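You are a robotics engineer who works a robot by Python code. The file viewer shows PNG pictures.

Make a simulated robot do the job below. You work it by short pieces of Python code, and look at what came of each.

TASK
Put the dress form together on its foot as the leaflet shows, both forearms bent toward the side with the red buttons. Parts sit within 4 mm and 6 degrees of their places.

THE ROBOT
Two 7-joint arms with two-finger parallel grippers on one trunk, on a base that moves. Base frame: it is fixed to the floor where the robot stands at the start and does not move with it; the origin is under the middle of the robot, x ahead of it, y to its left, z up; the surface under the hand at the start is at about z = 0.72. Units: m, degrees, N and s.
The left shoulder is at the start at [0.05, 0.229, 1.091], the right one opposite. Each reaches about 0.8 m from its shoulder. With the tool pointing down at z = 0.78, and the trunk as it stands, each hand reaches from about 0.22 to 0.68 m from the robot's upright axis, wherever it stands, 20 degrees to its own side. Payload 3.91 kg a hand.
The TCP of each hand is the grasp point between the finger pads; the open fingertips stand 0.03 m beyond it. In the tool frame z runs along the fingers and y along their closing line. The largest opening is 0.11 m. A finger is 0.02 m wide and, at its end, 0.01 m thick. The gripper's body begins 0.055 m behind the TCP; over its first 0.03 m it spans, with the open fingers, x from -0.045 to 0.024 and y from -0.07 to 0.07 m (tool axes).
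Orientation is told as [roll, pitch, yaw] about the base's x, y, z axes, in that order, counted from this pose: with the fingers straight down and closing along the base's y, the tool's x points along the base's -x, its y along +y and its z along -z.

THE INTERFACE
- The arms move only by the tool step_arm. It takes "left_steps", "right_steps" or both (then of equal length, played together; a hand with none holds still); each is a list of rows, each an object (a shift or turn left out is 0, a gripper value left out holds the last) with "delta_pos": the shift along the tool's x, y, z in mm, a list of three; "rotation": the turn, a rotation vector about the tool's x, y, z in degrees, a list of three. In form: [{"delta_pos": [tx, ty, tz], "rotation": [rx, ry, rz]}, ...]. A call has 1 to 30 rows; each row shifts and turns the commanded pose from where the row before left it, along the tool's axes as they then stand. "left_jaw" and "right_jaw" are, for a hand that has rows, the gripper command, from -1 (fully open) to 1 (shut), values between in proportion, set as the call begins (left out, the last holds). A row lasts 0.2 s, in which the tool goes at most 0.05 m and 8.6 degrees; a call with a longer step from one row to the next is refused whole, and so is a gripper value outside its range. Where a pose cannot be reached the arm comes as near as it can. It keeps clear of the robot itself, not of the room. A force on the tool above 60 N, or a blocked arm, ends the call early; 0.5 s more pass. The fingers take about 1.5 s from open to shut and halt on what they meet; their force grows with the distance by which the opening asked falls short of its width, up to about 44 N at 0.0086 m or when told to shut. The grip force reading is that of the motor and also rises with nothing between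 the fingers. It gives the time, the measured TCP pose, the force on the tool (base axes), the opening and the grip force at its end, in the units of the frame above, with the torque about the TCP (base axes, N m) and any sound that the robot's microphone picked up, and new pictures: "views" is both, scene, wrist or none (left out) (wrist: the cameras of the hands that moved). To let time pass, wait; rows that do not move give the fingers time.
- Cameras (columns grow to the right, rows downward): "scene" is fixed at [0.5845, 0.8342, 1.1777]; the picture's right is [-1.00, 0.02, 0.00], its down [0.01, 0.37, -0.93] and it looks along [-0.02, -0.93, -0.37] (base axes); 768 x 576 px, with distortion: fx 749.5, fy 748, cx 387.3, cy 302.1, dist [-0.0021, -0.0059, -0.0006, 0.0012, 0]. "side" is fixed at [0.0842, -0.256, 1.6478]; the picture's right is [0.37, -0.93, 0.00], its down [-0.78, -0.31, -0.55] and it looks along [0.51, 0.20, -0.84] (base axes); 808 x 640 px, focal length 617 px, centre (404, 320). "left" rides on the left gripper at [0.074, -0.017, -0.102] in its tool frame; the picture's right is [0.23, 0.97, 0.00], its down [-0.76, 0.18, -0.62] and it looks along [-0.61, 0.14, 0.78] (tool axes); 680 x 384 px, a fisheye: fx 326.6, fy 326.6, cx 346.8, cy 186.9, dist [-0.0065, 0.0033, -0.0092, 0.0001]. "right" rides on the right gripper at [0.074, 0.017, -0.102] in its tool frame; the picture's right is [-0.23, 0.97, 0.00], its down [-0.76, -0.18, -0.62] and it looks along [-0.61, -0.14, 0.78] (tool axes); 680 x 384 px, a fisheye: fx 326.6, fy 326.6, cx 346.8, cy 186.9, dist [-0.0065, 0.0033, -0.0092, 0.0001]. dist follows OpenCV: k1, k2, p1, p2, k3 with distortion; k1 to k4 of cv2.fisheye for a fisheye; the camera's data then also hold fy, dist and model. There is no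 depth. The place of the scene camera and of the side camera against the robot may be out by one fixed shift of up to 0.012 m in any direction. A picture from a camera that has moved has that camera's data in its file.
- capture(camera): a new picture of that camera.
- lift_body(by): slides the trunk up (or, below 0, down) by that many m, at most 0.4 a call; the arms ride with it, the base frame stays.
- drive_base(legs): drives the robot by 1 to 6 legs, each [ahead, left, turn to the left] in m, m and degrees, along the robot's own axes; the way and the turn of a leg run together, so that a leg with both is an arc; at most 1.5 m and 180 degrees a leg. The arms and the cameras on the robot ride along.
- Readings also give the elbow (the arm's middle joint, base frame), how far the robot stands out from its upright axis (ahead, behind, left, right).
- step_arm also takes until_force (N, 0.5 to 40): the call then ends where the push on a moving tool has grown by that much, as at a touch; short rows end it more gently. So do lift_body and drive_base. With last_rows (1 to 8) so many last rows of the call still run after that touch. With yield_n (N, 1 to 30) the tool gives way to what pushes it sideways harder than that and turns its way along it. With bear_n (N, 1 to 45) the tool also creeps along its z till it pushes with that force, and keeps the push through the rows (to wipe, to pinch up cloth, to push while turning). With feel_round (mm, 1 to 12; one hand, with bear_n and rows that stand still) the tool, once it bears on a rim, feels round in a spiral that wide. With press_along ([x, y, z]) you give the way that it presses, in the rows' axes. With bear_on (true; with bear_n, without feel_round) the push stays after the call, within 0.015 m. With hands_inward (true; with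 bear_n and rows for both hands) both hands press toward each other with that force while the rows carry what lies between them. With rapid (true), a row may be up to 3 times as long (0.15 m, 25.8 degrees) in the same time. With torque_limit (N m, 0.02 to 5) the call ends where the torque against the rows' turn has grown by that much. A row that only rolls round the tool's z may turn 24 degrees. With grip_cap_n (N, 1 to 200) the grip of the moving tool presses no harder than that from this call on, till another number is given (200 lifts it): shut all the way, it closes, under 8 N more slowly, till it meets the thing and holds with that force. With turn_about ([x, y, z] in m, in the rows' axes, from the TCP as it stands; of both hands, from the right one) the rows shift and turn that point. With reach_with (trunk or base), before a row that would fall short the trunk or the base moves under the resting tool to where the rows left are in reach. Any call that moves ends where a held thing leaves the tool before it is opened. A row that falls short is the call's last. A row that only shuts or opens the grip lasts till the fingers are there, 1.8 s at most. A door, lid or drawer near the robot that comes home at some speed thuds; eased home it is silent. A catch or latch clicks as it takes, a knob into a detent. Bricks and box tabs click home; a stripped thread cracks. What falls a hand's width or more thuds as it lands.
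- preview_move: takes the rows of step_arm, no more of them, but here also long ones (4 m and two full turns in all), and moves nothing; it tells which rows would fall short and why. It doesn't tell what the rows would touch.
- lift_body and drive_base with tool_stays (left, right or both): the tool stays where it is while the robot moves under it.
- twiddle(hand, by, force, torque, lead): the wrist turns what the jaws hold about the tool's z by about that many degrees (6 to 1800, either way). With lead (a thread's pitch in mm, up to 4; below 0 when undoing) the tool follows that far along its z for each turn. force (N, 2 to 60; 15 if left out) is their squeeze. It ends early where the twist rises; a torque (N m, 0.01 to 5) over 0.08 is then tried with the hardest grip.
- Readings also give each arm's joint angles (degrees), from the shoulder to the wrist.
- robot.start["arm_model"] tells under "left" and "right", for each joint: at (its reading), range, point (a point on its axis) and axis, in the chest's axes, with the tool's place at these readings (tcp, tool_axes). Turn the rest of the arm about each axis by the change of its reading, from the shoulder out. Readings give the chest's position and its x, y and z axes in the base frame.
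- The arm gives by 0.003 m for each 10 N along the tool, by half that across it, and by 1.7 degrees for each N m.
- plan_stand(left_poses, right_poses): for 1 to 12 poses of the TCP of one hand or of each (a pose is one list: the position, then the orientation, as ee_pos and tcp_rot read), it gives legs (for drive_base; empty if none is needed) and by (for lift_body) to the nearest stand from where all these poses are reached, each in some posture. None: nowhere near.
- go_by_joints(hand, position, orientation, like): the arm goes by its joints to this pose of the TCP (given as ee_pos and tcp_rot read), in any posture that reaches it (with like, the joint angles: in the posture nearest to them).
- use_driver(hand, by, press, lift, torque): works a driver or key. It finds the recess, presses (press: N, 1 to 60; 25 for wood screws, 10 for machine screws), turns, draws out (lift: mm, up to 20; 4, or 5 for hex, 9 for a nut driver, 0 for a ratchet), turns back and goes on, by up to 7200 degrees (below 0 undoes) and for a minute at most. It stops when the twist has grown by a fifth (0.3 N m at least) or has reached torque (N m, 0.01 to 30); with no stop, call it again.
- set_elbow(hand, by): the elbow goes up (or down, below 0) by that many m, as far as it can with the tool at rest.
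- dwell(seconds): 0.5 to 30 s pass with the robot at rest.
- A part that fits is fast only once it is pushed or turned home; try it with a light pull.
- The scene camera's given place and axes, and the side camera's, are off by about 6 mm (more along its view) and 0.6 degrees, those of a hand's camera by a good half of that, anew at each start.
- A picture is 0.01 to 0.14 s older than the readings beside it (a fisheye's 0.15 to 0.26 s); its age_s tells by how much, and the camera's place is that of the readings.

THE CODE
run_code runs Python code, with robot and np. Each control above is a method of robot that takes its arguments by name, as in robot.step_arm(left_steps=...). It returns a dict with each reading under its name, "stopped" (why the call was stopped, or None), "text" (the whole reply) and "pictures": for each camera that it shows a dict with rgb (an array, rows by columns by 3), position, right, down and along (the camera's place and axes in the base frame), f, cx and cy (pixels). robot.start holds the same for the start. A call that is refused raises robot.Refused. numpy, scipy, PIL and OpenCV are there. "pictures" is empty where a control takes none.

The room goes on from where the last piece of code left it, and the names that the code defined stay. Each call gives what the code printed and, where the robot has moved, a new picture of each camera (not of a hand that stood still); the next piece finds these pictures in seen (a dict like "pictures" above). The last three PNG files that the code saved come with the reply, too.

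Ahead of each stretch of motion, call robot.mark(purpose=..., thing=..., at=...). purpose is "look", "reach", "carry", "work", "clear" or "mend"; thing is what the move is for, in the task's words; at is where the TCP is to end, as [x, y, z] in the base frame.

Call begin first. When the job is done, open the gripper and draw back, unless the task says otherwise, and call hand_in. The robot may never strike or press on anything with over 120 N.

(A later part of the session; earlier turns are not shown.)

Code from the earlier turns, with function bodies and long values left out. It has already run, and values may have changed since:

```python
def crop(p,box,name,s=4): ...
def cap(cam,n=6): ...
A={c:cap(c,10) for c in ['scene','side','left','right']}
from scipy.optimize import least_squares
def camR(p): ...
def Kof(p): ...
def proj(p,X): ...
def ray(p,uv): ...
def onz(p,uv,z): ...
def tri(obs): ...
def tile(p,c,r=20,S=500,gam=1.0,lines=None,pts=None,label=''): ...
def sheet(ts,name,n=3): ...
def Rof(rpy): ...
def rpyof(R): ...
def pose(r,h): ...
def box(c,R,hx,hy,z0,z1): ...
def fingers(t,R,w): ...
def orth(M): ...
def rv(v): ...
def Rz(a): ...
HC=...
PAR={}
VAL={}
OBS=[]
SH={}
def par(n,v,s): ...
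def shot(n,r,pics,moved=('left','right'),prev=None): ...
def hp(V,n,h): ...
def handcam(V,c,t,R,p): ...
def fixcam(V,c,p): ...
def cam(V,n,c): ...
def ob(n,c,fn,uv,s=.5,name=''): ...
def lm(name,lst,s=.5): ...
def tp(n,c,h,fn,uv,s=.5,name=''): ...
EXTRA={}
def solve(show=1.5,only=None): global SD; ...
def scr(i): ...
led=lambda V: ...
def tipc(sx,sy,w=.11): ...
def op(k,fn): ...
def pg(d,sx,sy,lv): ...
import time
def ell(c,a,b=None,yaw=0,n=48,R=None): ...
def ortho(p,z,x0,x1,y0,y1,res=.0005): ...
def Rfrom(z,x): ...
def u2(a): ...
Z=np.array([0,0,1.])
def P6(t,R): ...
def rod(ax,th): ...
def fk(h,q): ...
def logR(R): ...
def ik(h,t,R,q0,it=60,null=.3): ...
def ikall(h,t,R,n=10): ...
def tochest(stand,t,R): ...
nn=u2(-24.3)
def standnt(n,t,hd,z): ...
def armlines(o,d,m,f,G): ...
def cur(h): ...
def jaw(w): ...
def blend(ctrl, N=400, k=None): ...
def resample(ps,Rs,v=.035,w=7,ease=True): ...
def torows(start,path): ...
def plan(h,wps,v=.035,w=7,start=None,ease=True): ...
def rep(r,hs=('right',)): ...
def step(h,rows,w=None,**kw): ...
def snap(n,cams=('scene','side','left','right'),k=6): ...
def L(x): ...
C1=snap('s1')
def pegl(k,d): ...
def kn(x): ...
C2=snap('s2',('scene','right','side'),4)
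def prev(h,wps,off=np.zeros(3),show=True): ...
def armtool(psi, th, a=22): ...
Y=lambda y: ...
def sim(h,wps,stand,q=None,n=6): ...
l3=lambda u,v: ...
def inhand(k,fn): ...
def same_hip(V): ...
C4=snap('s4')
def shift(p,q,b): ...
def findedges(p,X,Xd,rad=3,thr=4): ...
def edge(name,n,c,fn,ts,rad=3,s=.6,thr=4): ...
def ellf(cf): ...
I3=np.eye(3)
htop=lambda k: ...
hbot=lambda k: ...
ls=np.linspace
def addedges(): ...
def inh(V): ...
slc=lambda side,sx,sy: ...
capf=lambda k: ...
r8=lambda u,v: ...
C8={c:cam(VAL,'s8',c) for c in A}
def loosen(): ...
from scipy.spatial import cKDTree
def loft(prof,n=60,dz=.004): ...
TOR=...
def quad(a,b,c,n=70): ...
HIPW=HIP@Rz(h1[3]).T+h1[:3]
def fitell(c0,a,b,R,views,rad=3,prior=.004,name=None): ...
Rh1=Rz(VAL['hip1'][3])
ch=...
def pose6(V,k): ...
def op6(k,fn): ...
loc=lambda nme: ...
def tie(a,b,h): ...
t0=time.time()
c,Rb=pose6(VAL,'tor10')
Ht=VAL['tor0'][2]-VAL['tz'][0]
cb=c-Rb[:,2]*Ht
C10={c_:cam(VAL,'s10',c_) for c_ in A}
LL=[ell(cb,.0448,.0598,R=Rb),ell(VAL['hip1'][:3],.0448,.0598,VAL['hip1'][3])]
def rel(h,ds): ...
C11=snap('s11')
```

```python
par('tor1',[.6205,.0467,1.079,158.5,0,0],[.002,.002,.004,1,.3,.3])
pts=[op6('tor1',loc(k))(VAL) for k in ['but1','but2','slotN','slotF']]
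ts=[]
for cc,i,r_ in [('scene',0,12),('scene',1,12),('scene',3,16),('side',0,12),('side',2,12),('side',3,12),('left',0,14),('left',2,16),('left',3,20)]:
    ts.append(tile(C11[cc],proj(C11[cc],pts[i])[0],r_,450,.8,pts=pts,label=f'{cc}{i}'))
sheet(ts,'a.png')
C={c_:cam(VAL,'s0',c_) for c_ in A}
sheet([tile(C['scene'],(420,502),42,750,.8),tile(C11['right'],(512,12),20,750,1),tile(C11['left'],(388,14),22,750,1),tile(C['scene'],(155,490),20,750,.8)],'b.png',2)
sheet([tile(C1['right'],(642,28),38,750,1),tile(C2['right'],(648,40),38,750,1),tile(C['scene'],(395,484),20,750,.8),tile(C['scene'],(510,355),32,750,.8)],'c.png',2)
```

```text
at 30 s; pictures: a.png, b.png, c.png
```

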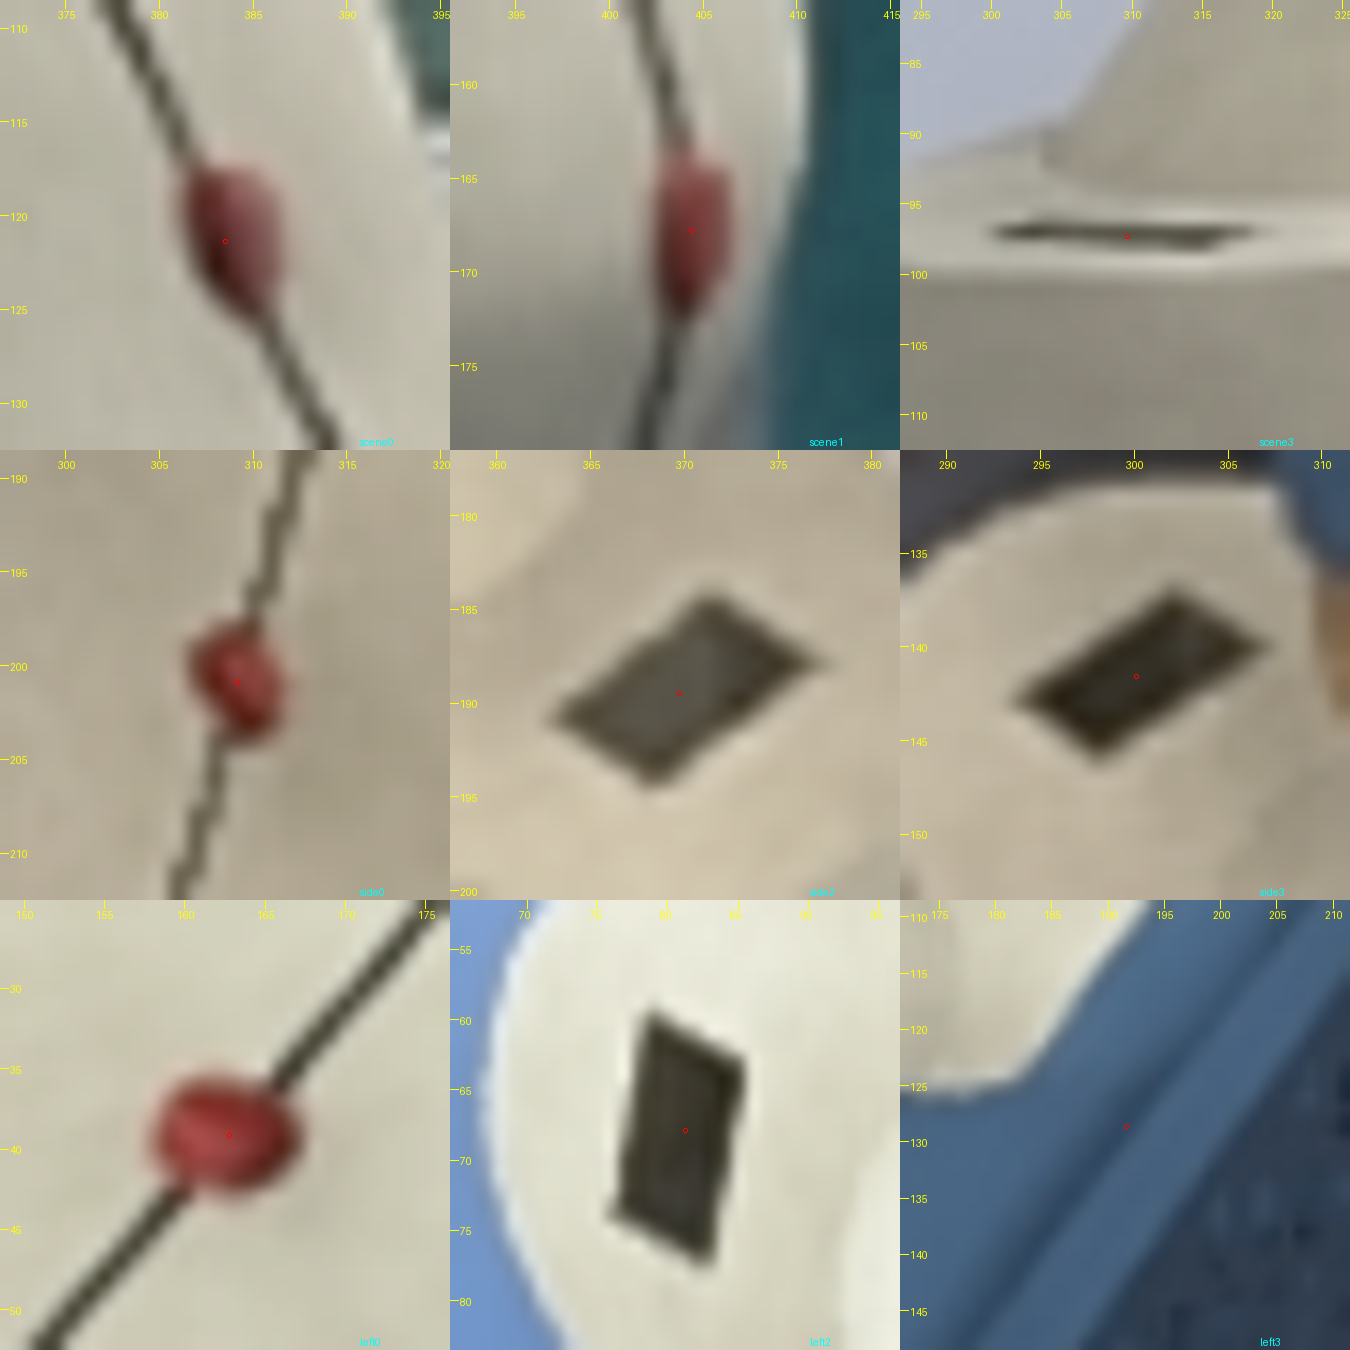

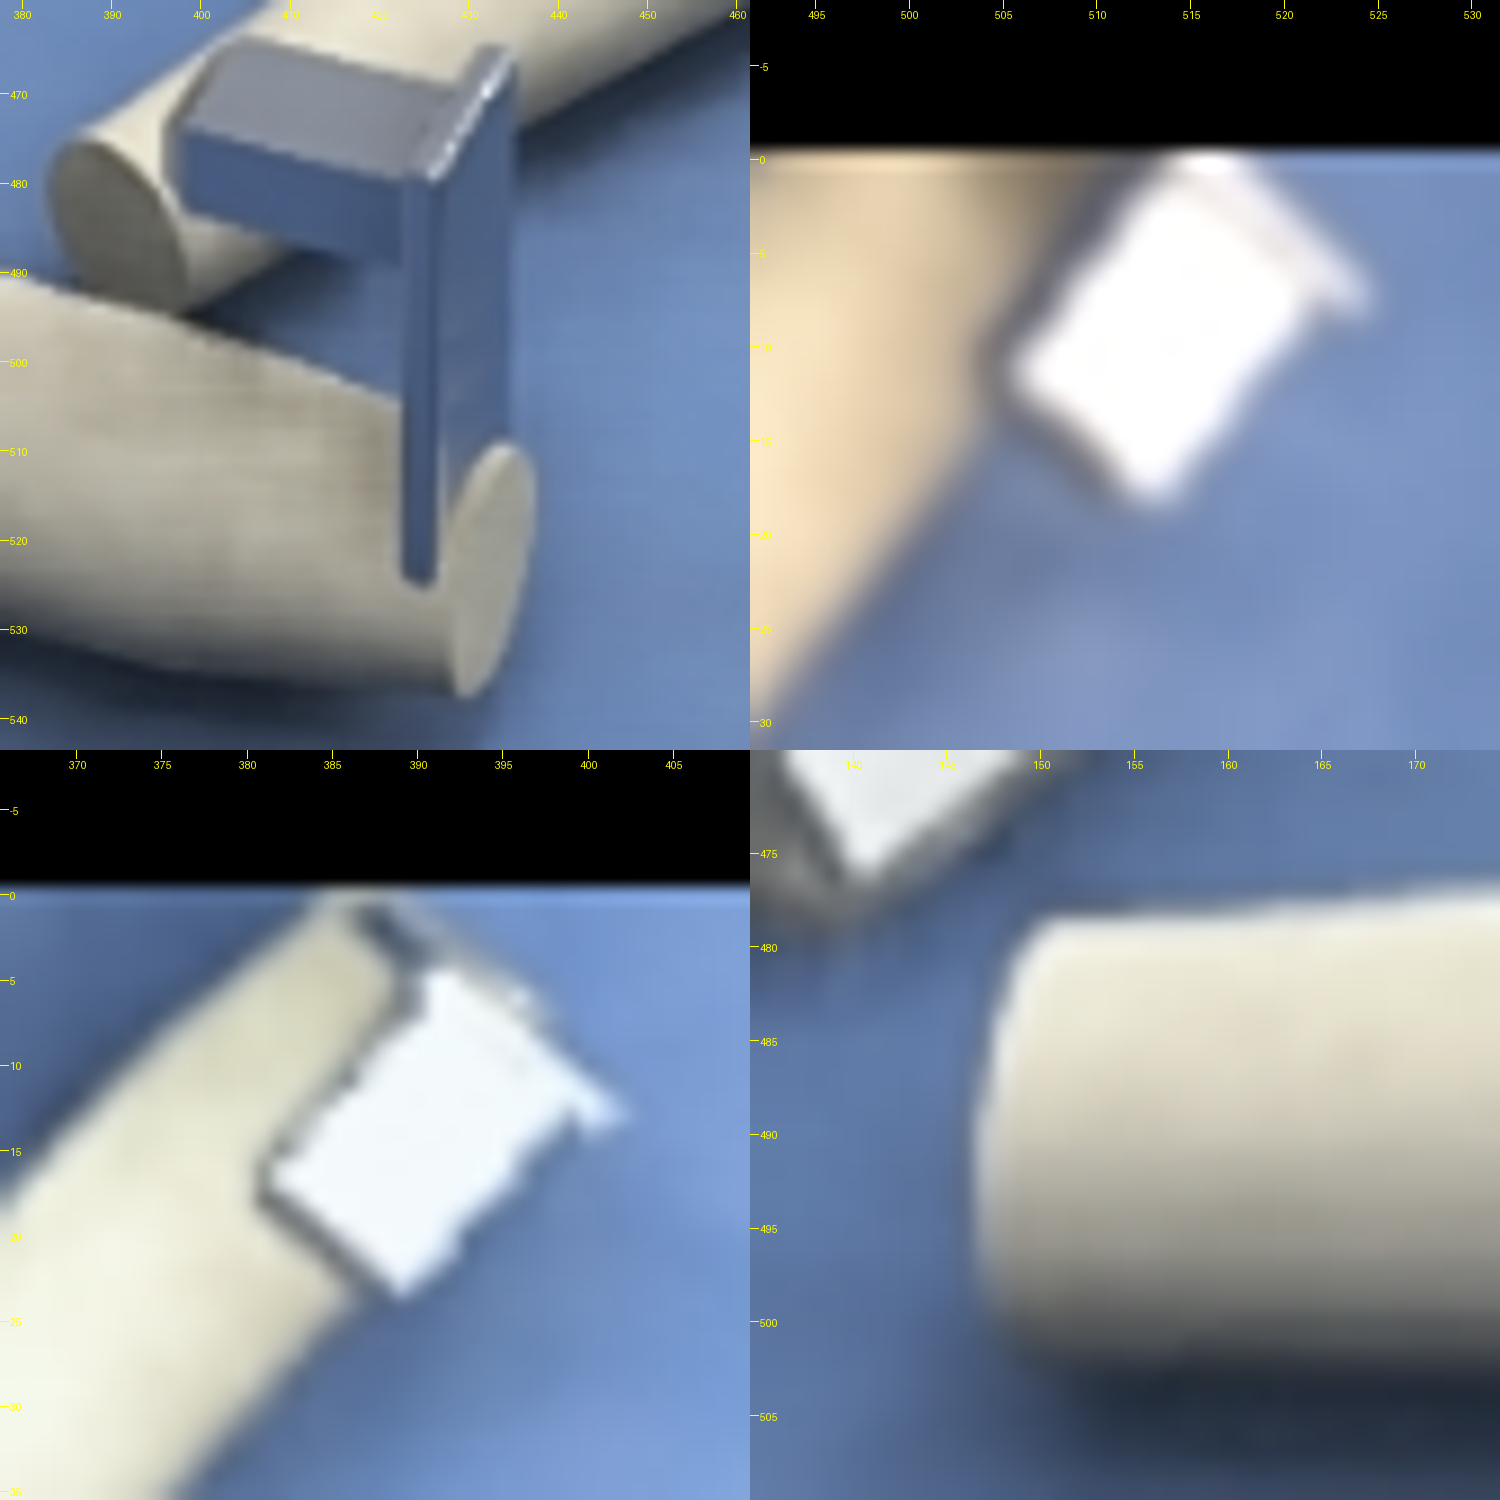

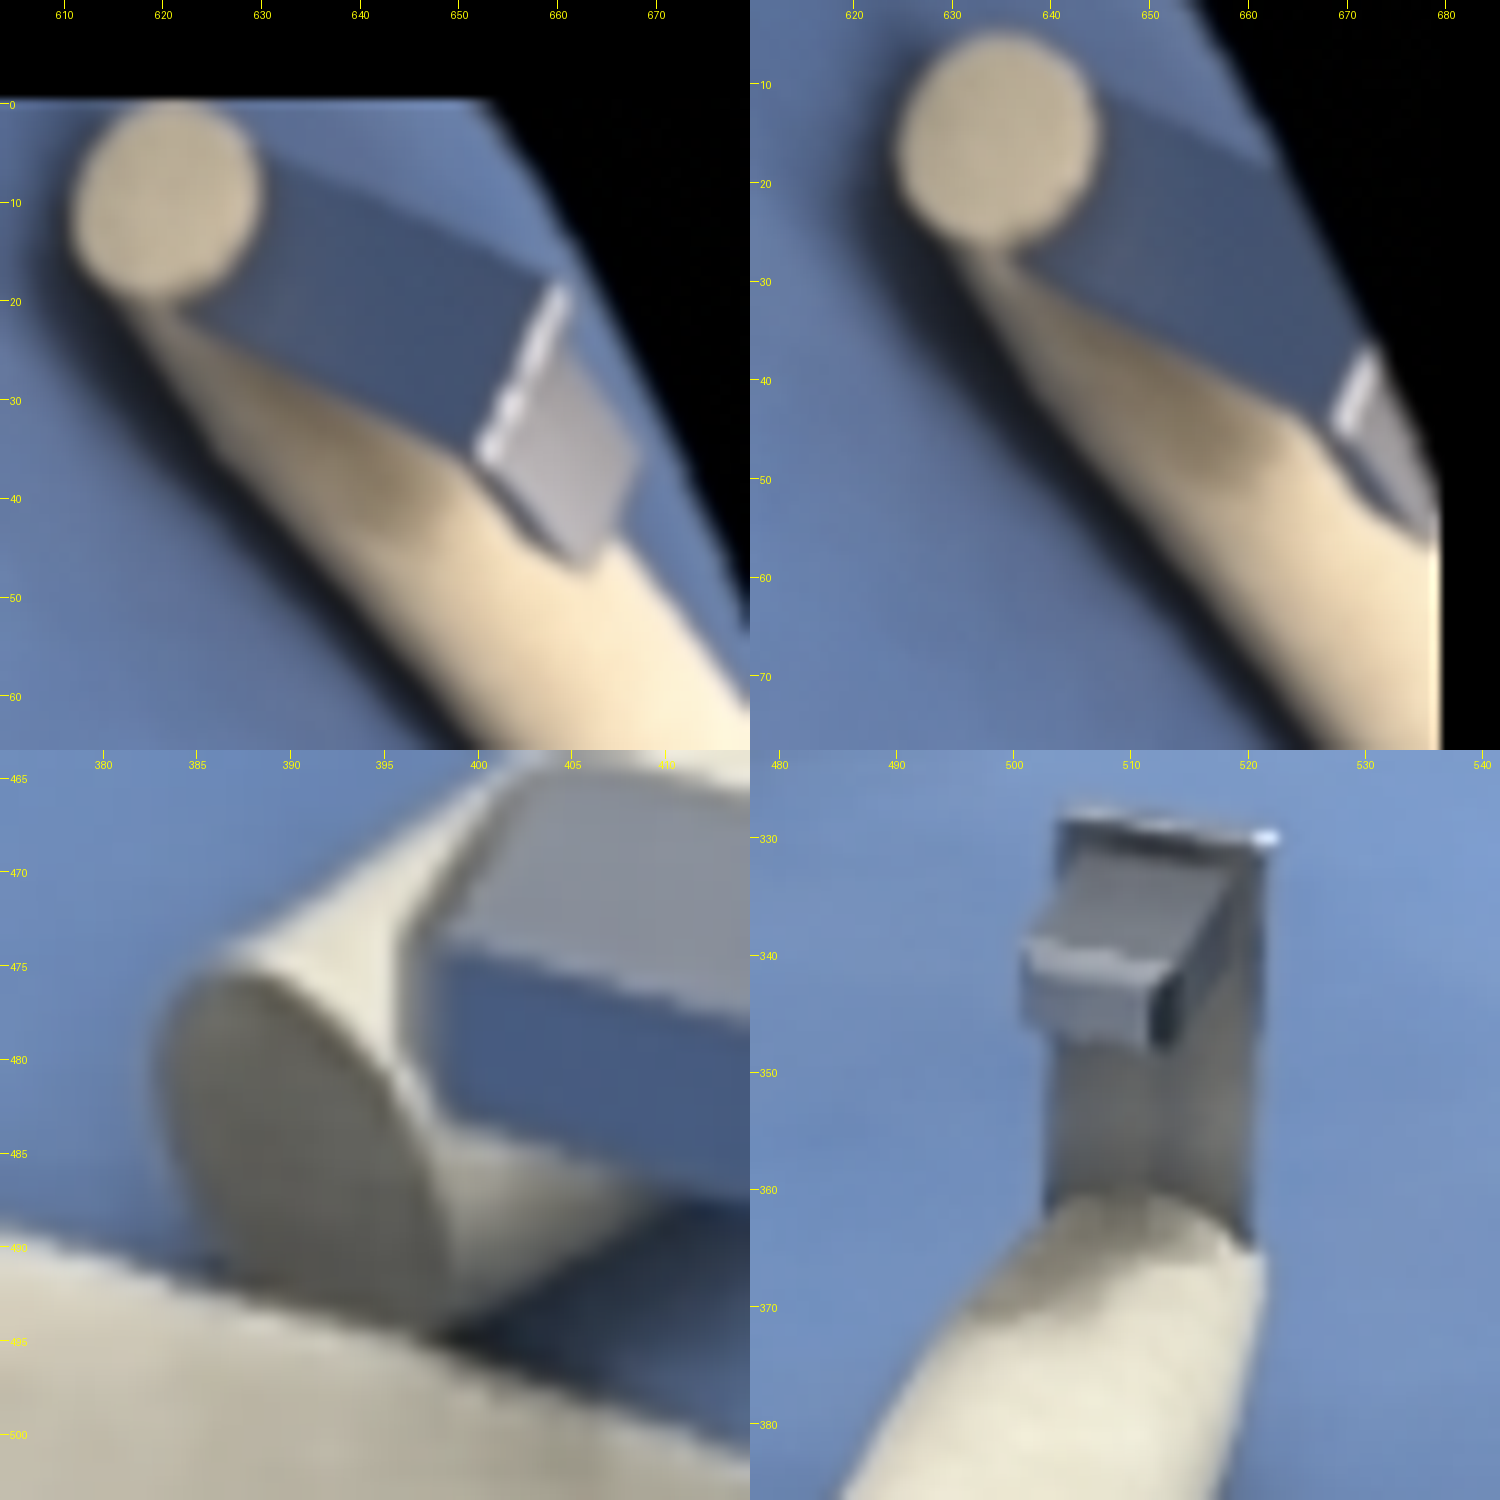

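```python
for cc,nme,uv,s in [('scene','but1',(383.8,121.2),.6),('scene','but2',(404.4,167.9),.6),('scene','slotF',(309.5,97.3),.6),('side','but1',(309.1,200.9),.5),('left','but1',(162.5,39.1),.8),
   ('side','slotF',(300.2,141.5),.4),('side','slotN',(370,189.3),.4),('left','slotN',(80.9,68.5),.7),('right','slotN',(251,53.8),.7),('right','slotF',(433.45,138.4),.7),('right','but1',(382,20.3),1)]:
    ob('s11',cc,op6('tor1',loc(nme)),uv,s,nme)
tie('s10','s11','left')
solve(2)
for k in ['tor1','td']: print(k,VAL[k],SD[k])
# freeze the calibration; later fits only touch new things
OBS_CAL,EXTRA_CAL=OBS,EXTRA; OBS=[];EXTRA={}; FROZEN=set(PAR)
new=lambda k:k not in FROZEN
par('ag',[.0122,.025,.018,.142,.017,25,.135,.011],[.002,.004,.002,.004,.002,2,.004,.002])
par('hk',[.055,.0108,.002,.0052,.0465,.0078,.0048,.030,.0018],[.003,.001,.001,.001,.003,.001,.001,.002,.0005])
def apose(V,k):
    v=V[k]; return v[:3],AR0[k]@rv(v[3:])
AR0={}
def armpar(k,t,R,st_=.004,sr=3): AR0[k]=R; par(k,list(t)+[0,0,0],[st_]*3+[sr]*3)
def ap(k,fn):
    def g(V): t,R=apose(V,k); return t+R@np.array(fn(V),float)
    return g
def pegc(sy,sz,tip=False):
    def f(V):
        pl,pw,p0,p1,pm,gw,gt,g1,ch=V['hk']; return [g1,sy*(gw-ch),pm+sz*(gt-ch)] if tip else [g1-ch,sy*gw,pm+sz*gt]
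    return f
plc=lambda i,sy:(lambda V:[V['hk'][2+i],sy*V['hk'][1],V['hk'][0]])
org=lambda V:[0,0,0]
def axis(V,sg,s):
    r0,s1,r1,se,re,b,lf,rh=V['ag']; s=np.array(s,float); d2=np.array([np.cos(np.radians(b)),sg*np.sin(np.radians(b)),0]); ex=np.array([1.,0,0])
    c=np.minimum(s,se)[:,None]*ex+np.maximum(s-se,0)[:,None]*d2; a=np.where((s>se)[:,None],d2,ex)
    return c,a,np.interp(s,[0,s1,se,se+lf],[r0,r1,re,rh])
handc=lambda sg:(lambda V:axis(V,sg,[V['ag'][3]+V['ag'][6]])[0][0])
def sil(k,sg,n,c,side):
    def fn(V,ts):
        t,R=apose(V,k); cc,a,r=axis(V,sg,ts); cc=cc@R.T+t; a=a@R.T; o=np.cross(a,cc-cam(V,n,c)['position']); o/=np.linalg.norm(o,axis=1)[:,None]
        return cc+side*o*r[:,None]
    return fn
def addsil(k,sg,n,c,ss,rad=3,s=.7,sides=(1,-1)):
    for side in sides: edge(f'{k}{n}{c}{side}',n,c,sil(k,sg,n,c,side),ss,rad,s)
def armL(t,R,sg,p=None):
    V=VAL; pl,pw,p0,p1,pm,gw,gt,g1,ch=V['hk']; Q=np.c_[R[:,1],R[:,2],R[:,0]]; m=R[:,2]
    Ls=box(t+m*(pl+.006)/2,Q,pw,(pl-.006)/2,p0,p1)+box(t+m*pm,Q,gw,gt,p1,g1-ch)+box(t+m*pm,Q,gw-ch,gt-ch,g1,g1)[:1]+[ell(t,V['ag'][0],R=Q,n=24)]
    Lt=V['ag'][3]+V['ag'][6]; c,a,r=axis(V,sg,[Lt]); Ls.append(ell(t+R@c[0],r[0],R=np.c_[np.cross(m,R@a[0]),m,R@a[0]],n=24))
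    if p is not None:
        c,a,r=axis(V,sg,ls(0,Lt,56)); c=c@R.T+t; o=np.cross(a@R.T,c-p['position']); o/=np.linalg.norm(o,axis=1)[:,None]; Ls+=[c+o*r[:,None],c-o*r[:,None]]
    return Ls
armpar('B0',[.5385,.302,.738],Rz(-27.3)@rv([-3,0,0]));armpar('A0',[.4185,.008,.738],Rz(66.8)@rv([3,0,0]))
for n,c,fn,uv in [('s0','scene',pegc(1,1),(398,473.6)),('s0','scene',pegc(1,-1),(398.3,483.2)),('s0','scene',pegc(-1,1),(404.7,463.3)),('s0','scene',plc(0,1),(426.3,479.5)),('s0','scene',plc(1,1),(422.3,478.5)),('s0','scene',plc(0,-1),(435.2,465.2)),('s0','scene',plc(1,-1),(431.2,464.3)),('s0','scene',org,(432.8,523.2)),('s0','scene',handc(1),(149.8,490.7)),
 ('s0','side',plc(0,1),(192,280)),('s0','side',plc(0,-1),(198.7,287.2)),('s0','side',pegc(1,1),(205.5,273.3)),('s0','side',pegc(-1,1),(211,278.5)),
 ('s11','left',plc(0,1),(402.7,12.7)),('s11','left',plc(0,-1),(391.3,4)),('s11','left',pegc(1,1),(389.2,23.8)),('s11','left',pegc(-1,1),(381,16.7)),
 ('s0','left',plc(0,1),(427.3,131)),('s0','left',plc(0,-1),(415.8,122)),('s0','left',pegc(-1,1),(403,136))]: ob(n,c,ap('B0',fn),uv,.6,'B')
for n,c,fn,uv in [('s0','scene',pegc(1,1),(514.2,340.5)),('s0','scene',pegc(-1,1),(500.7,338.5)),('s0','scene',pegc(1,-1),(513.7,348.5)),('s0','scene',pegc(0,0,True),(506.2,344.3)),('s0','scene',plc(1,1),(521.8,330.5)),('s0','scene',plc(1,-1),(503.7,328.3)),('s0','scene',handc(-1),(390.7,485.3)),
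 ('s0','side',plc(0,1),(313,404)),('s0','side',plc(0,-1),(324,395.3)),('s0','side',pegc(1,1),(303.7,391.3)),('s0','side',pegc(-1,1),(311.3,385.3)),('s0','side',org,(322.5,414.7)),
 ('s1','right',org,(620.2,9.6)),('s1','right',plc(0,1),(660,17.7)),('s1','right',plc(0,-1),(651.5,36.7)),('s1','right',pegc(1,1),(669,35)),('s1','right',pegc(-1,1),(663,47.7)),
 ('s0','right',org,(518.8,15.8)),('s0','right',pegc(1,1),(562.5,27.5)),('s0','right',pegc(-1,1),(557.5,42))]: ob(n,c,ap('A0',fn),uv,.6,'A')
SS=[.012,.02,.035,.06,.09,.12,.133,.155,.18,.21,.24,.265]
for rad in (5,2.5):
    addsil('B0',1,'s0','scene',SS[2:],rad,1.);addsil('B0',1,'s3','side',SS[1:],rad);addsil('B0',1,'s0','left',SS[2:],rad);addsil('B0',1,'s11','left',SS[2:],rad)
    addsil('A0',-1,'s0','scene',SS[1:-2],rad,1.);addsil('A0',-1,'s3','side',SS[3:],rad);addsil('A0',-1,'s0','left',SS[4:],rad);addsil('A0',-1,'s0','right',SS,rad)
    solve(2,new)
for k in ['ag','hk','A0','B0']: print(k,VAL[k],SD[k])
for k in ['A0','B0']: print(apose(VAL,k)[1])
T=lambda p,c,r,k,sg,g=.8:tile(p,c,r,500,g,armL(*apose(VAL,k),sg,p))
C={c_:cam(VAL,'s0',c_) for c_ in A}
sheet([T(C['scene'],(410,502),42,'B0',1),T(C['side'],(212,292),25,'B0',1),T(C['left'],(408,122),27,'B0',1),T(C['scene'],(510,355),32,'A0',-1),T(C['side'],(312,402),25,'A0',-1),T(C['right'],(538,25),32,'A0',-1),T(C['scene'],(290,470),160,'B0',1),T(C['side'],(280,355),75,'A0',-1),T(C['left'],(370,165),70,'B0',1)],'a.png')
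```

```text
cost 214.7552944741523 n 563
 res s8 scene righttip [ 0.3 -1.5]
tor1 [  0.6205   0.0467   1.0789 158.563   -0.0048   0.0244] [0.0005 0.0005 0.0012 0.2574 0.2495 0.2579]
td [0.0658 0.0486 0.026  0.0779 0.0081 0.0051] [0.0002 0.0009 0.0003 0.0008 0.0002 0.0002]
cost 164.26485108599445 n 234
 res s0 scene B [ 0.2 -1.6]
cost 120.25572244883121 n 235
 res s0 scene B [ 0.2 -1.4]
ag [ 0.0101  0.0278  0.016   0.1465  0.0177 24.7796  0.1336  0.01  ] [0.0012 0.0032 0.0003 0.0008 0.0002 0.2519 0.0009 0.0003]
hk [0.0531 0.0109 0.0005 0.0042 0.0455 0.0081 0.0052 0.0295 0.0019] [0.0005 0.0002 0.0004 0.0005 0.0004 0.0002 0.0003 0.0006 0.0005]
A0 [ 0.4186  0.0084  0.7406 -2.1171  1.5229  0.4439] [0.0003 0.0004 0.0005 0.3432 0.1946 0.1593]
B0 [0.538  0.3017 0.7411 1.9216 1.8011 1.1226] [0.0003 0.0004 0.0004 0.3963 0.1673 0.179 ]
[[ 0.3858 -0.9222  0.0245]
 [ 0.9222  0.3863  0.0183]
 [-0.0263  0.0155  0.9995]]
[[ 0.8965  0.4416  0.037 ]
 [-0.4419  0.897   0.0024]
 [-0.0321 -0.0185  0.9993]]
at 30 s; pictures: a.png
```

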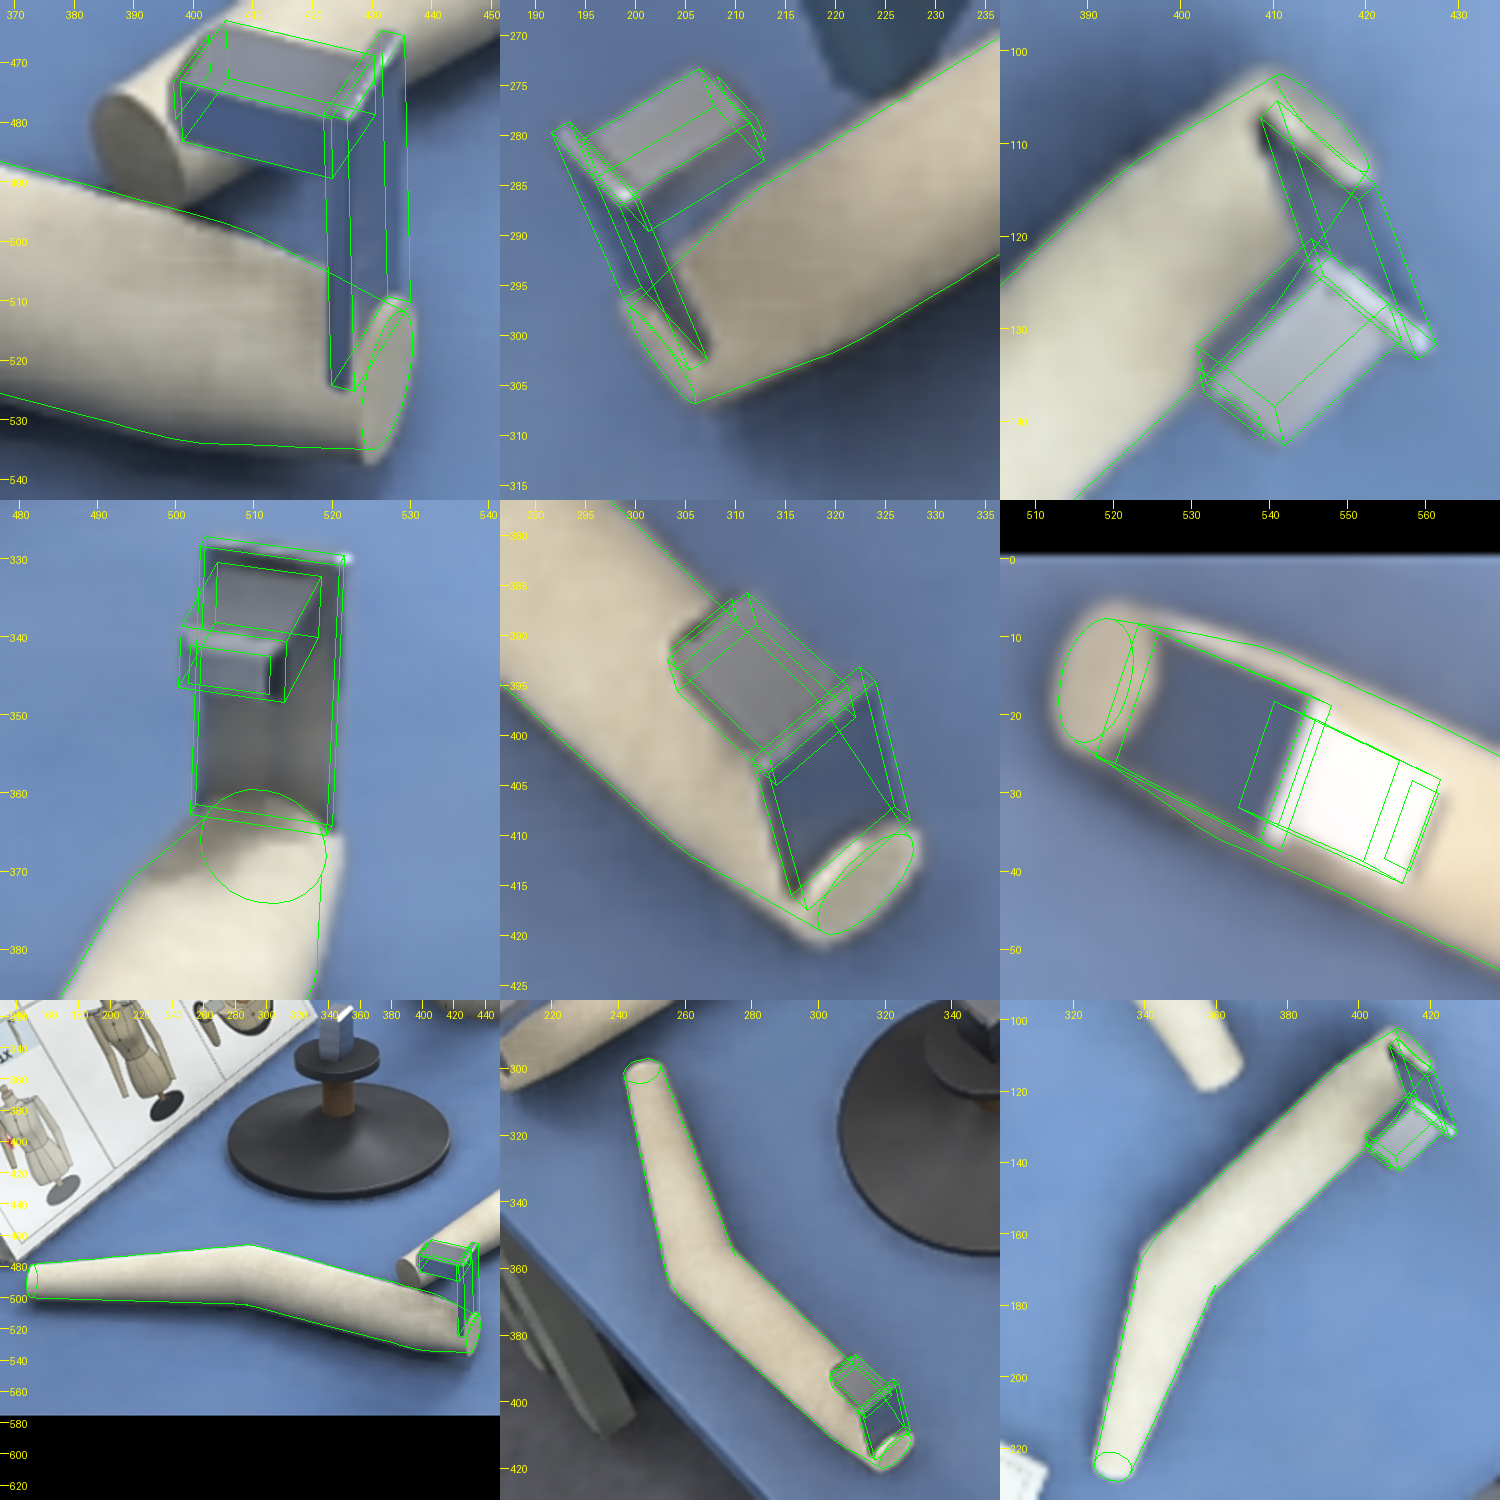

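```python
def gboxes(h,w):
    cp,cR=HC[h]; sy=np.sign(cp[1]); B=[]
    B.append((cp,cR.T,(.0125,.0125),(-.026,-.001)))
    b0=np.array([.03,sy*.007,-.128]); b1=cp-cR[2]*.018; B.append((b0,Rfrom(b1-b0,[0,1,0]),(.007,.005),(0,np.linalg.norm(b1-b0))))
    B.append((np.zeros(3),I3,(.024,.056),(-.104,-.055)))
    B.append((np.array([-.0345,0,0]),I3,(.0105,.02),(-.102,-.06)))
    for s in (1,-1):
        B.append((np.array([0,s*(w/2+.005),0]),I3,(.01,.005),(0,.03)))
        B.append((np.array([0,s*(w/2+.007),0]),I3,(.012,.007),(-.055,0)))
    return B
def gL(h,t,R,w):
    Ls=[]
    for c,Q,(a,b),(z0,z1) in gboxes(h,w): Ls+=box(t+R@c,R@Q,a,b,z0,z1)
    return Ls+[ell(t+R[:,2]*z,.036,R=R) for z in (-.115,-.15)]
ts=[]
for n,c,r_ in [('s6','scene',70),('s6','side',60),('s5','left',90),('s3','scene',60),('s1','side',55),('s11','side',60)]:
    p=cam(VAL,n,c); t,R=hp(VAL,n,'right'); ts.append(tile(p,proj(p,t+R@[.03,0,-.1])[0],r_,600,.55,gL('right',t,R,SH[n]['w']['right'])))
sheet(ts,'a.png')
ts=[]
for n,c,r_ in [('s0','scene',70),('s0','side',70),('s3','side',80)]:
    p=cam(VAL,n,c); t,R=hp(VAL,n,'left'); ts.append(tile(p,proj(p,t+R@[.01,0,-.08])[0],r_,600,.55,gL('left',t,R,SH[n]['w']['left'])))
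sheet(ts,'b.png')
```

```text
at 30 s; pictures: a.png, b.png
```

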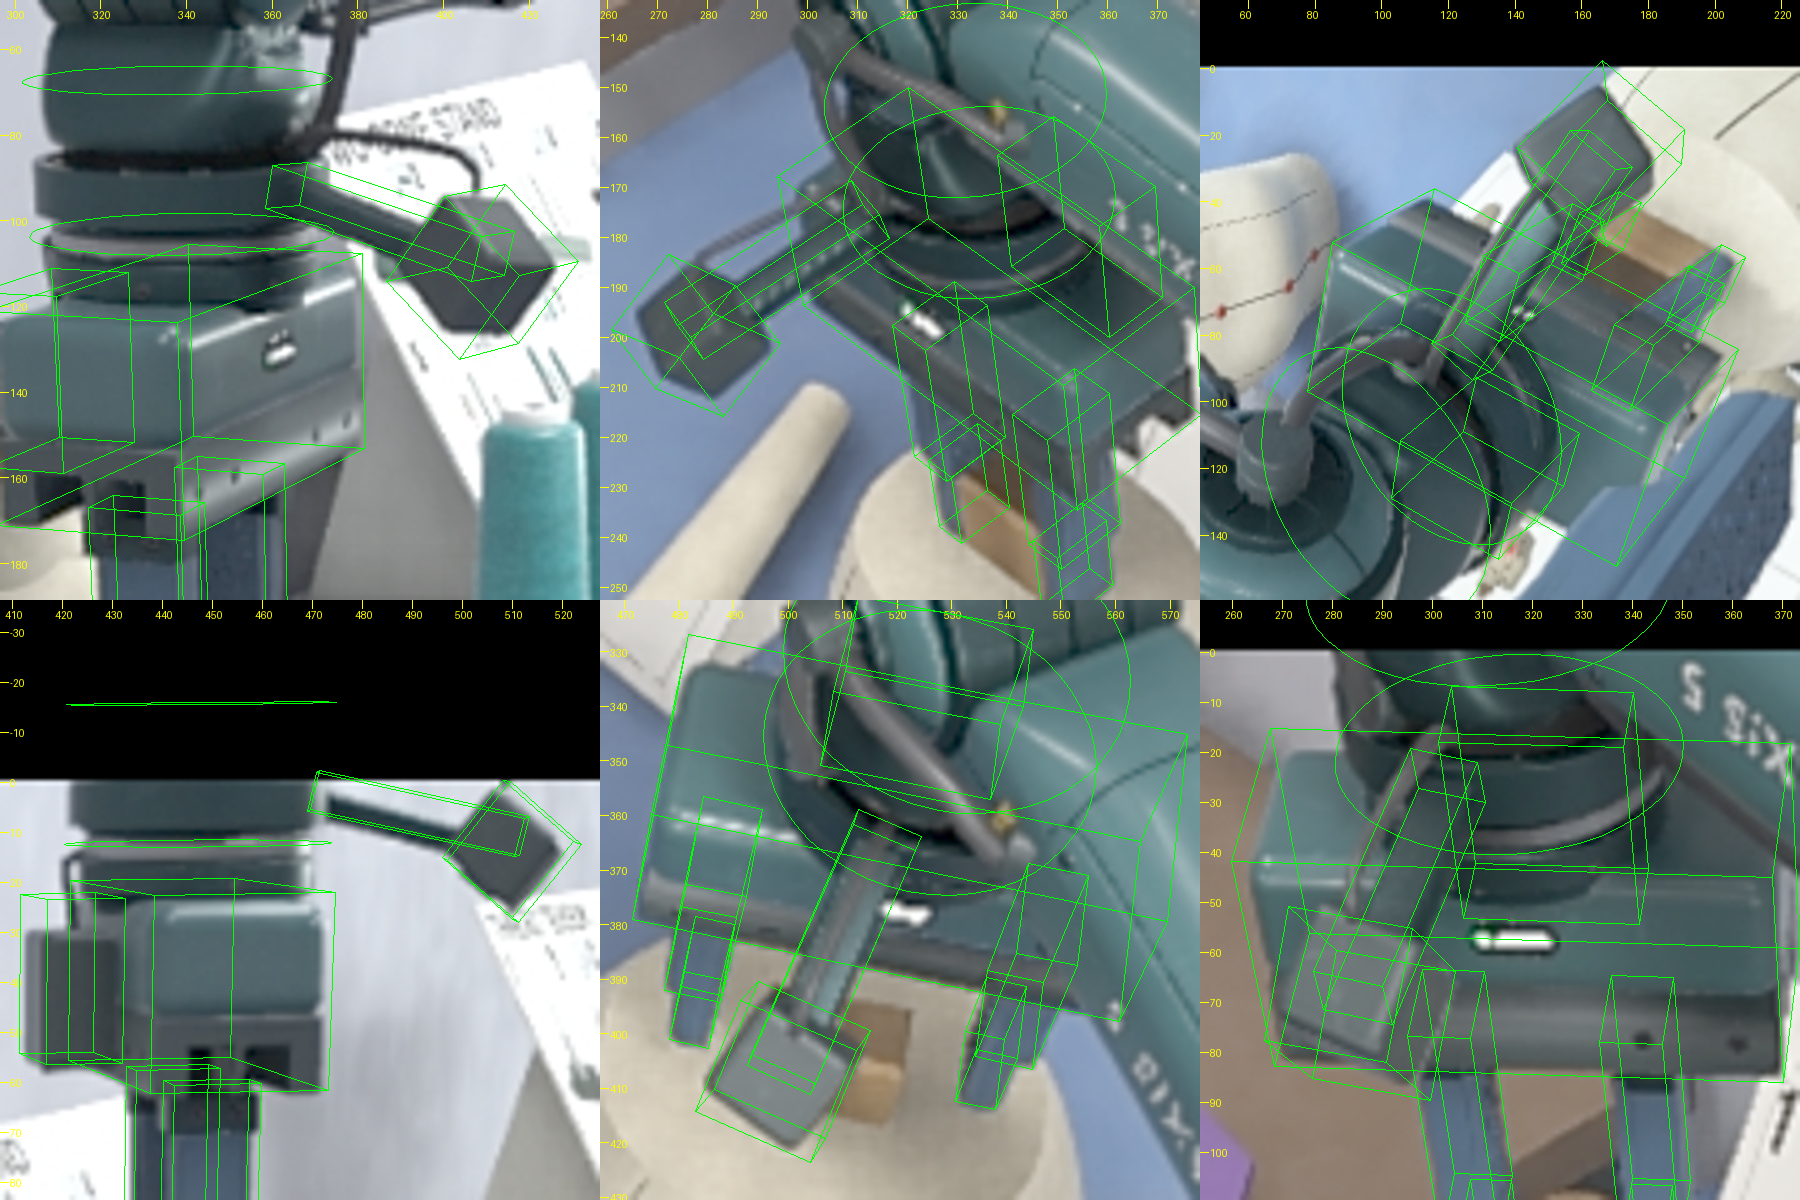

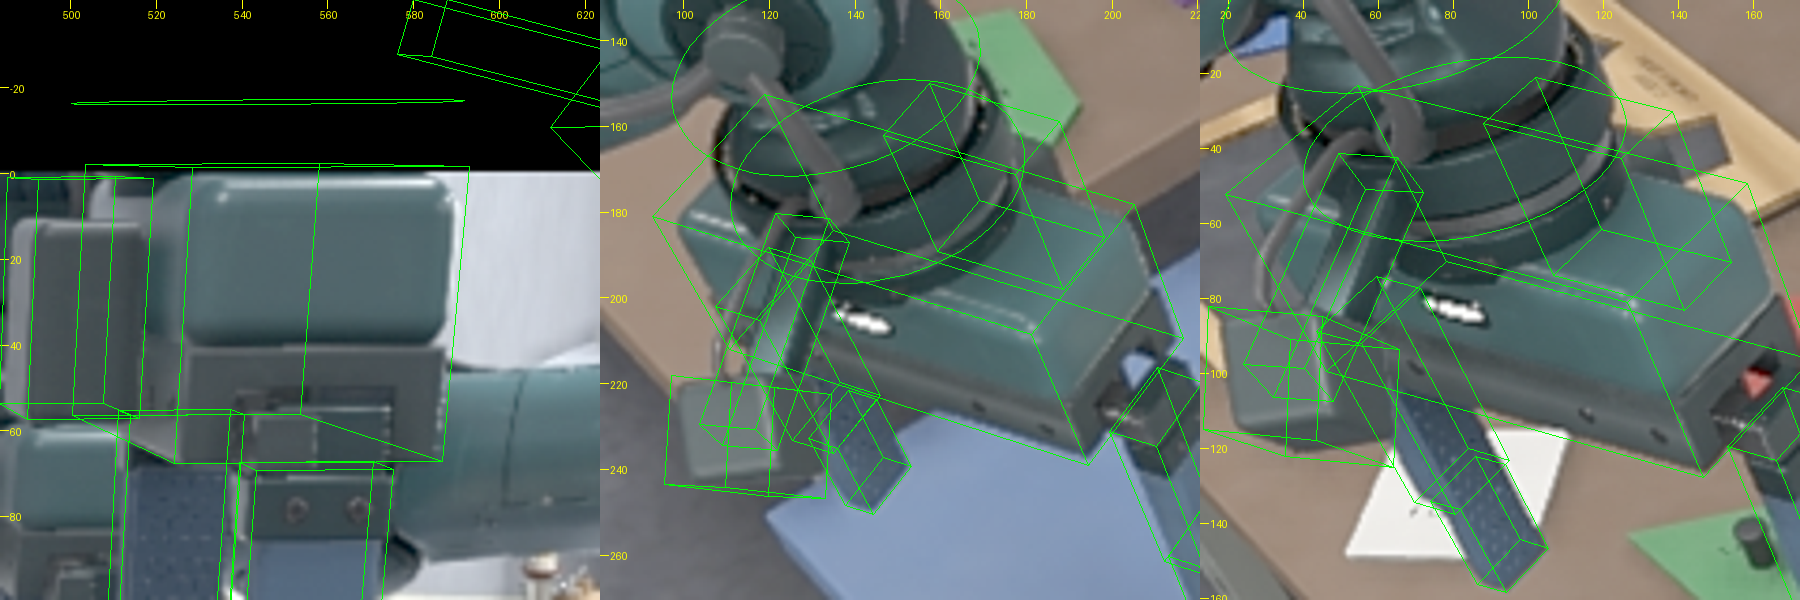

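```python
def gboxes(h,w):
    cp,cR=HC[h]; sy=np.sign(cp[1]); B=[]
    B.append((cp,cR.T,(.0125,.0125),(-.026,-.001)))
    b0=np.array([.03,sy*.007,-.125]); b1=cp-cR[2]*.015; B.append((b0,Rfrom(b1-b0,[0,1,0]),(.007,.005),(0,np.linalg.norm(b1-b0))))
    B.append((np.zeros(3),I3,(.024,.056),(-.104,-.055)))
    B.append((np.array([-.0345,0,0]),I3,(.0105,.02),(-.098,-.057)))
    for s in (1,-1):
        B.append((np.array([0,s*(w/2+.005),0]),I3,(.01,.005),(0,.03)))
        B.append((np.array([0,s*(w/2+.007),0]),I3,(.012,.007),(-.055,0)))
    return B
def bpts(a,b,z0,z1,d=.003):
    g=[ls(-a,a,int(2*a/d)+2),ls(-b,b,int(2*b/d)+2),ls(z0,z1,int((z1-z0)/d)+2)]; X=np.array(np.meshgrid(*g,indexing='ij')).reshape(3,-1).T
    return X[(np.abs(X[:,0])>a-1e-9)|(np.abs(X[:,1])>b-1e-9)|(X[:,2]<z0+1e-9)|(X[:,2]>z1-1e-9)]
def gpts(h,w,d=.003):
    return np.vstack([c+bpts(a,b,z0,z1,d)@Q.T for c,Q,(a,b),(z0,z1) in gboxes(h,w)]+[loft([[-.23,.03,.03],[-.19,.048,.048],[-.15,.04,.04],[-.104,.035,.035]],30,.01)])
def apts(sg):
    V=VAL; pl,pw,p0,p1,pm,gw,gt,g1,ch=V['hk']; c,a,r=axis(V,sg,ls(0,.281,60)); Q=np.array([[0,0,1.],[1,0,0],[0,1,0]])
    return np.vstack([ell(ci,ri+.001,R=np.c_[np.cross(Z,ai),Z,ai],n=16) for ci,ai,ri in zip(c,a,r)]+[bpts(pw,pl/2,p0,p1)@Q.T+Z*pl/2,bpts(gw,gt,p1,g1)@Q.T+Z*pm])
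def grasp(sg,a,b,s_tip,m_tip):
    a=np.radians(a); R=Rfrom([np.cos(a),0,-np.sin(a)],Z); Rb=rv([-sg*b,0,0]); tip=np.array([s_tip,0,m_tip])
    return Rb@(tip-R[:,2]*.03),Rb@R
def hung(sg):
    t,R=pose6(VAL,'tor1'); m=-sg*R[:,1]; d=-R[:,2]; Ra=np.c_[d,np.cross(m,d),m]; slot=t+R@loc('slotN' if sg>0 else 'slotF')(VAL)
    assert (Ra[:,1]*sg)@R[:,0]>.99
    return slot-m*VAL['hk'][4]-d*VAL['hk'][3],Ra
def comp(a,b): return a[0]+a[1]@b[0],a[1]@b[1]
def inv(a): return -a[1].T@a[0],a[1].T
def xf(a,Pp): return Pp@a[1].T+a[0]
TORW=xf(pose6(VAL,'tor1'),TOR); kf=cKDTree(np.vstack([TORW,HIPW,loft([[.719,.085,.085],[.727,.085,.085],[.745,.012,.012]])+[.621,.0463,0]]))
def tabclear(W):
    n_=W@nn; dz=W[:,2]-.7195; dn=.32-n_; return np.where(dn<0,dz,np.hypot(dn,np.maximum(dz,0))).min()
for nme,h,sg in [('B0','left',1),('A0','right',-1)]:
    G1=gpts(h,.045); print(nme)
    for a_,b_,s_,m_ in [(8,0,.036,-.001),(10,6,.036,-.001),(10,10,.04,-.001),(14,10,.04,-.001),(16,10,.04,-.002),(18,0,.036,-.002),(18,8,.036,-.002),(18,10,.036,-.002),(18,12,.036,-.002),(18,10,.042,-.002),(20,10,.036,-.003),(20,12,.042,-.004),(22,12,.036,-.003)]:
        g=grasp(sg,a_,b_,s_,m_); W0=xf(comp(apose(VAL,nme),g),G1); W1=xf(comp(hung(sg),g),G1); nc=len(bpts(.0125,.0125,-.026,-.001))
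        Pl=xf(inv(g),np.array([[x,y,z] for x in (.0005,.0042) for y in (-.0109,.0109) for z in ls(0,.053,60)])); Pl=Pl[np.abs(Pl[:,0])<.011]
        dd=kf.query(W1)[0]; back=G1[:,2]<-.05
        print(a_,b_,s_,m_,'table %.4f  cam-neck %.4f body-neck %.4f fingers-torso %.4f plate y %.4f'%(tabclear(W0),dd[:nc].min(),dd[back].min(),dd[~back].min(),np.abs(Pl[:,1]).max()))
```

```text
B0
8 0 0.036 -0.001 table 0.0088  cam-neck 0.0019 body-neck 0.0019 fingers-torso 0.0169 plate y 0.0109
10 6 0.036 -0.001 table 0.0058  cam-neck 0.0043 body-neck 0.0043 fingers-torso 0.0133 plate y 0.0126
10 10 0.04 -0.001 table 0.0028  cam-neck 0.0114 body-neck 0.0114 fingers-torso 0.0109 plate y 0.0140
14 10 0.04 -0.001 table 0.0037  cam-neck 0.0092 body-neck 0.0092 fingers-torso 0.0084 plate y 0.0145
16 10 0.04 -0.002 table 0.0028  cam-neck 0.0083 body-neck 0.0083 fingers-torso 0.0080 plate y 0.0146
18 0 0.036 -0.002 table 0.0085  cam-neck 0.0004 body-neck 0.0003 fingers-torso 0.0131 plate y 0.0109
18 8 0.036 -0.002 table 0.0041  cam-neck 0.0040 body-neck 0.0040 fingers-torso 0.0089 plate y 0.0139
18 10 0.036 -0.002 table 0.0030  cam-neck 0.0077 body-neck 0.0077 fingers-torso 0.0078 plate y 0.0146
18 12 0.036 -0.002 table 0.0020  cam-neck 0.0114 body-neck 0.0114 fingers-torso 0.0067 plate y 0.0155
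18 10 0.042 -0.002 table 0.0028  cam-neck 0.0048 body-neck 0.0048 fingers-torso 0.0065 plate y 0.0151
20 10 0.036 -0.003 table 0.0022  cam-neck 0.0067 body-neck 0.0067 fingers-torso 0.0075 plate y 0.0148
20 12 0.042 -0.004 table -0.0000  cam-neck 0.0060 body-neck 0.0060 fingers-torso 0.0057 plate y 0.0159
22 12 0.036 -0.003 table 0.0013  cam-neck 0.0081 body-neck 0.0081 fingers-torso 0.0054 plate y 0.0159
A0
8 0 0.036 -0.001 table -0.0112  cam-neck 0.0020 body-neck 0.0020 fingers-torso 0.0169 plate y 0.0109
10 6 0.036 -0.001 table -0.0098  cam-neck 0.0043 body-neck 0.0043 fingers-torso 0.0133 plate y 0.0126
10 10 0.04 -0.001 table -0.0109  cam-neck 0.0113 body-neck 0.0113 fingers-torso 0.0109 plate y 0.0140
14 10 0.04 -0.001 table -0.0044  cam-neck 0.0092 body-neck 0.0092 fingers-torso 0.0084 plate y 0.0145
16 10 0.04 -0.002 table -0.0021  cam-neck 0.0083 body-neck 0.0083 fingers-torso 0.0080 plate y 0.0146
18 0 0.036 -0.002 table 0.0045  cam-neck 0.0004 body-neck 0.0003 fingers-torso 0.0131 plate y 0.0109
18 8 0.036 -0.002 table 0.0019  cam-neck 0.0040 body-neck 0.0040 fingers-torso 0.0089 plate y 0.0139
18 10 0.036 -0.002 table 0.0013  cam-neck 0.0077 body-neck 0.0077 fingers-torso 0.0078 plate y 0.0146
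18 12 0.036 -0.002 table 0.0008  cam-neck 0.0114 body-neck 0.0114 fingers-torso 0.0067 plate y 0.0155
18 10 0.042 -0.002 table 0.0012  cam-neck 0.0048 body-neck 0.0048 fingers-torso 0.0065 plate y 0.0151
20 10 0.036 -0.003 table 0.0019  cam-neck 0.0068 body-neck 0.0068 fingers-torso 0.0076 plate y 0.0148
20 12 0.042 -0.004 table -0.0002  cam-neck 0.0060 body-neck 0.0060 fingers-torso 0.0057 plate y 0.0159
22 12 0.036 -0.003 table 0.0010  cam-neck 0.0081 body-neck 0.0081 fingers-torso 0.0054 plate y 0.0159
at 30 s; pictures: none, as the robot has not moved
```

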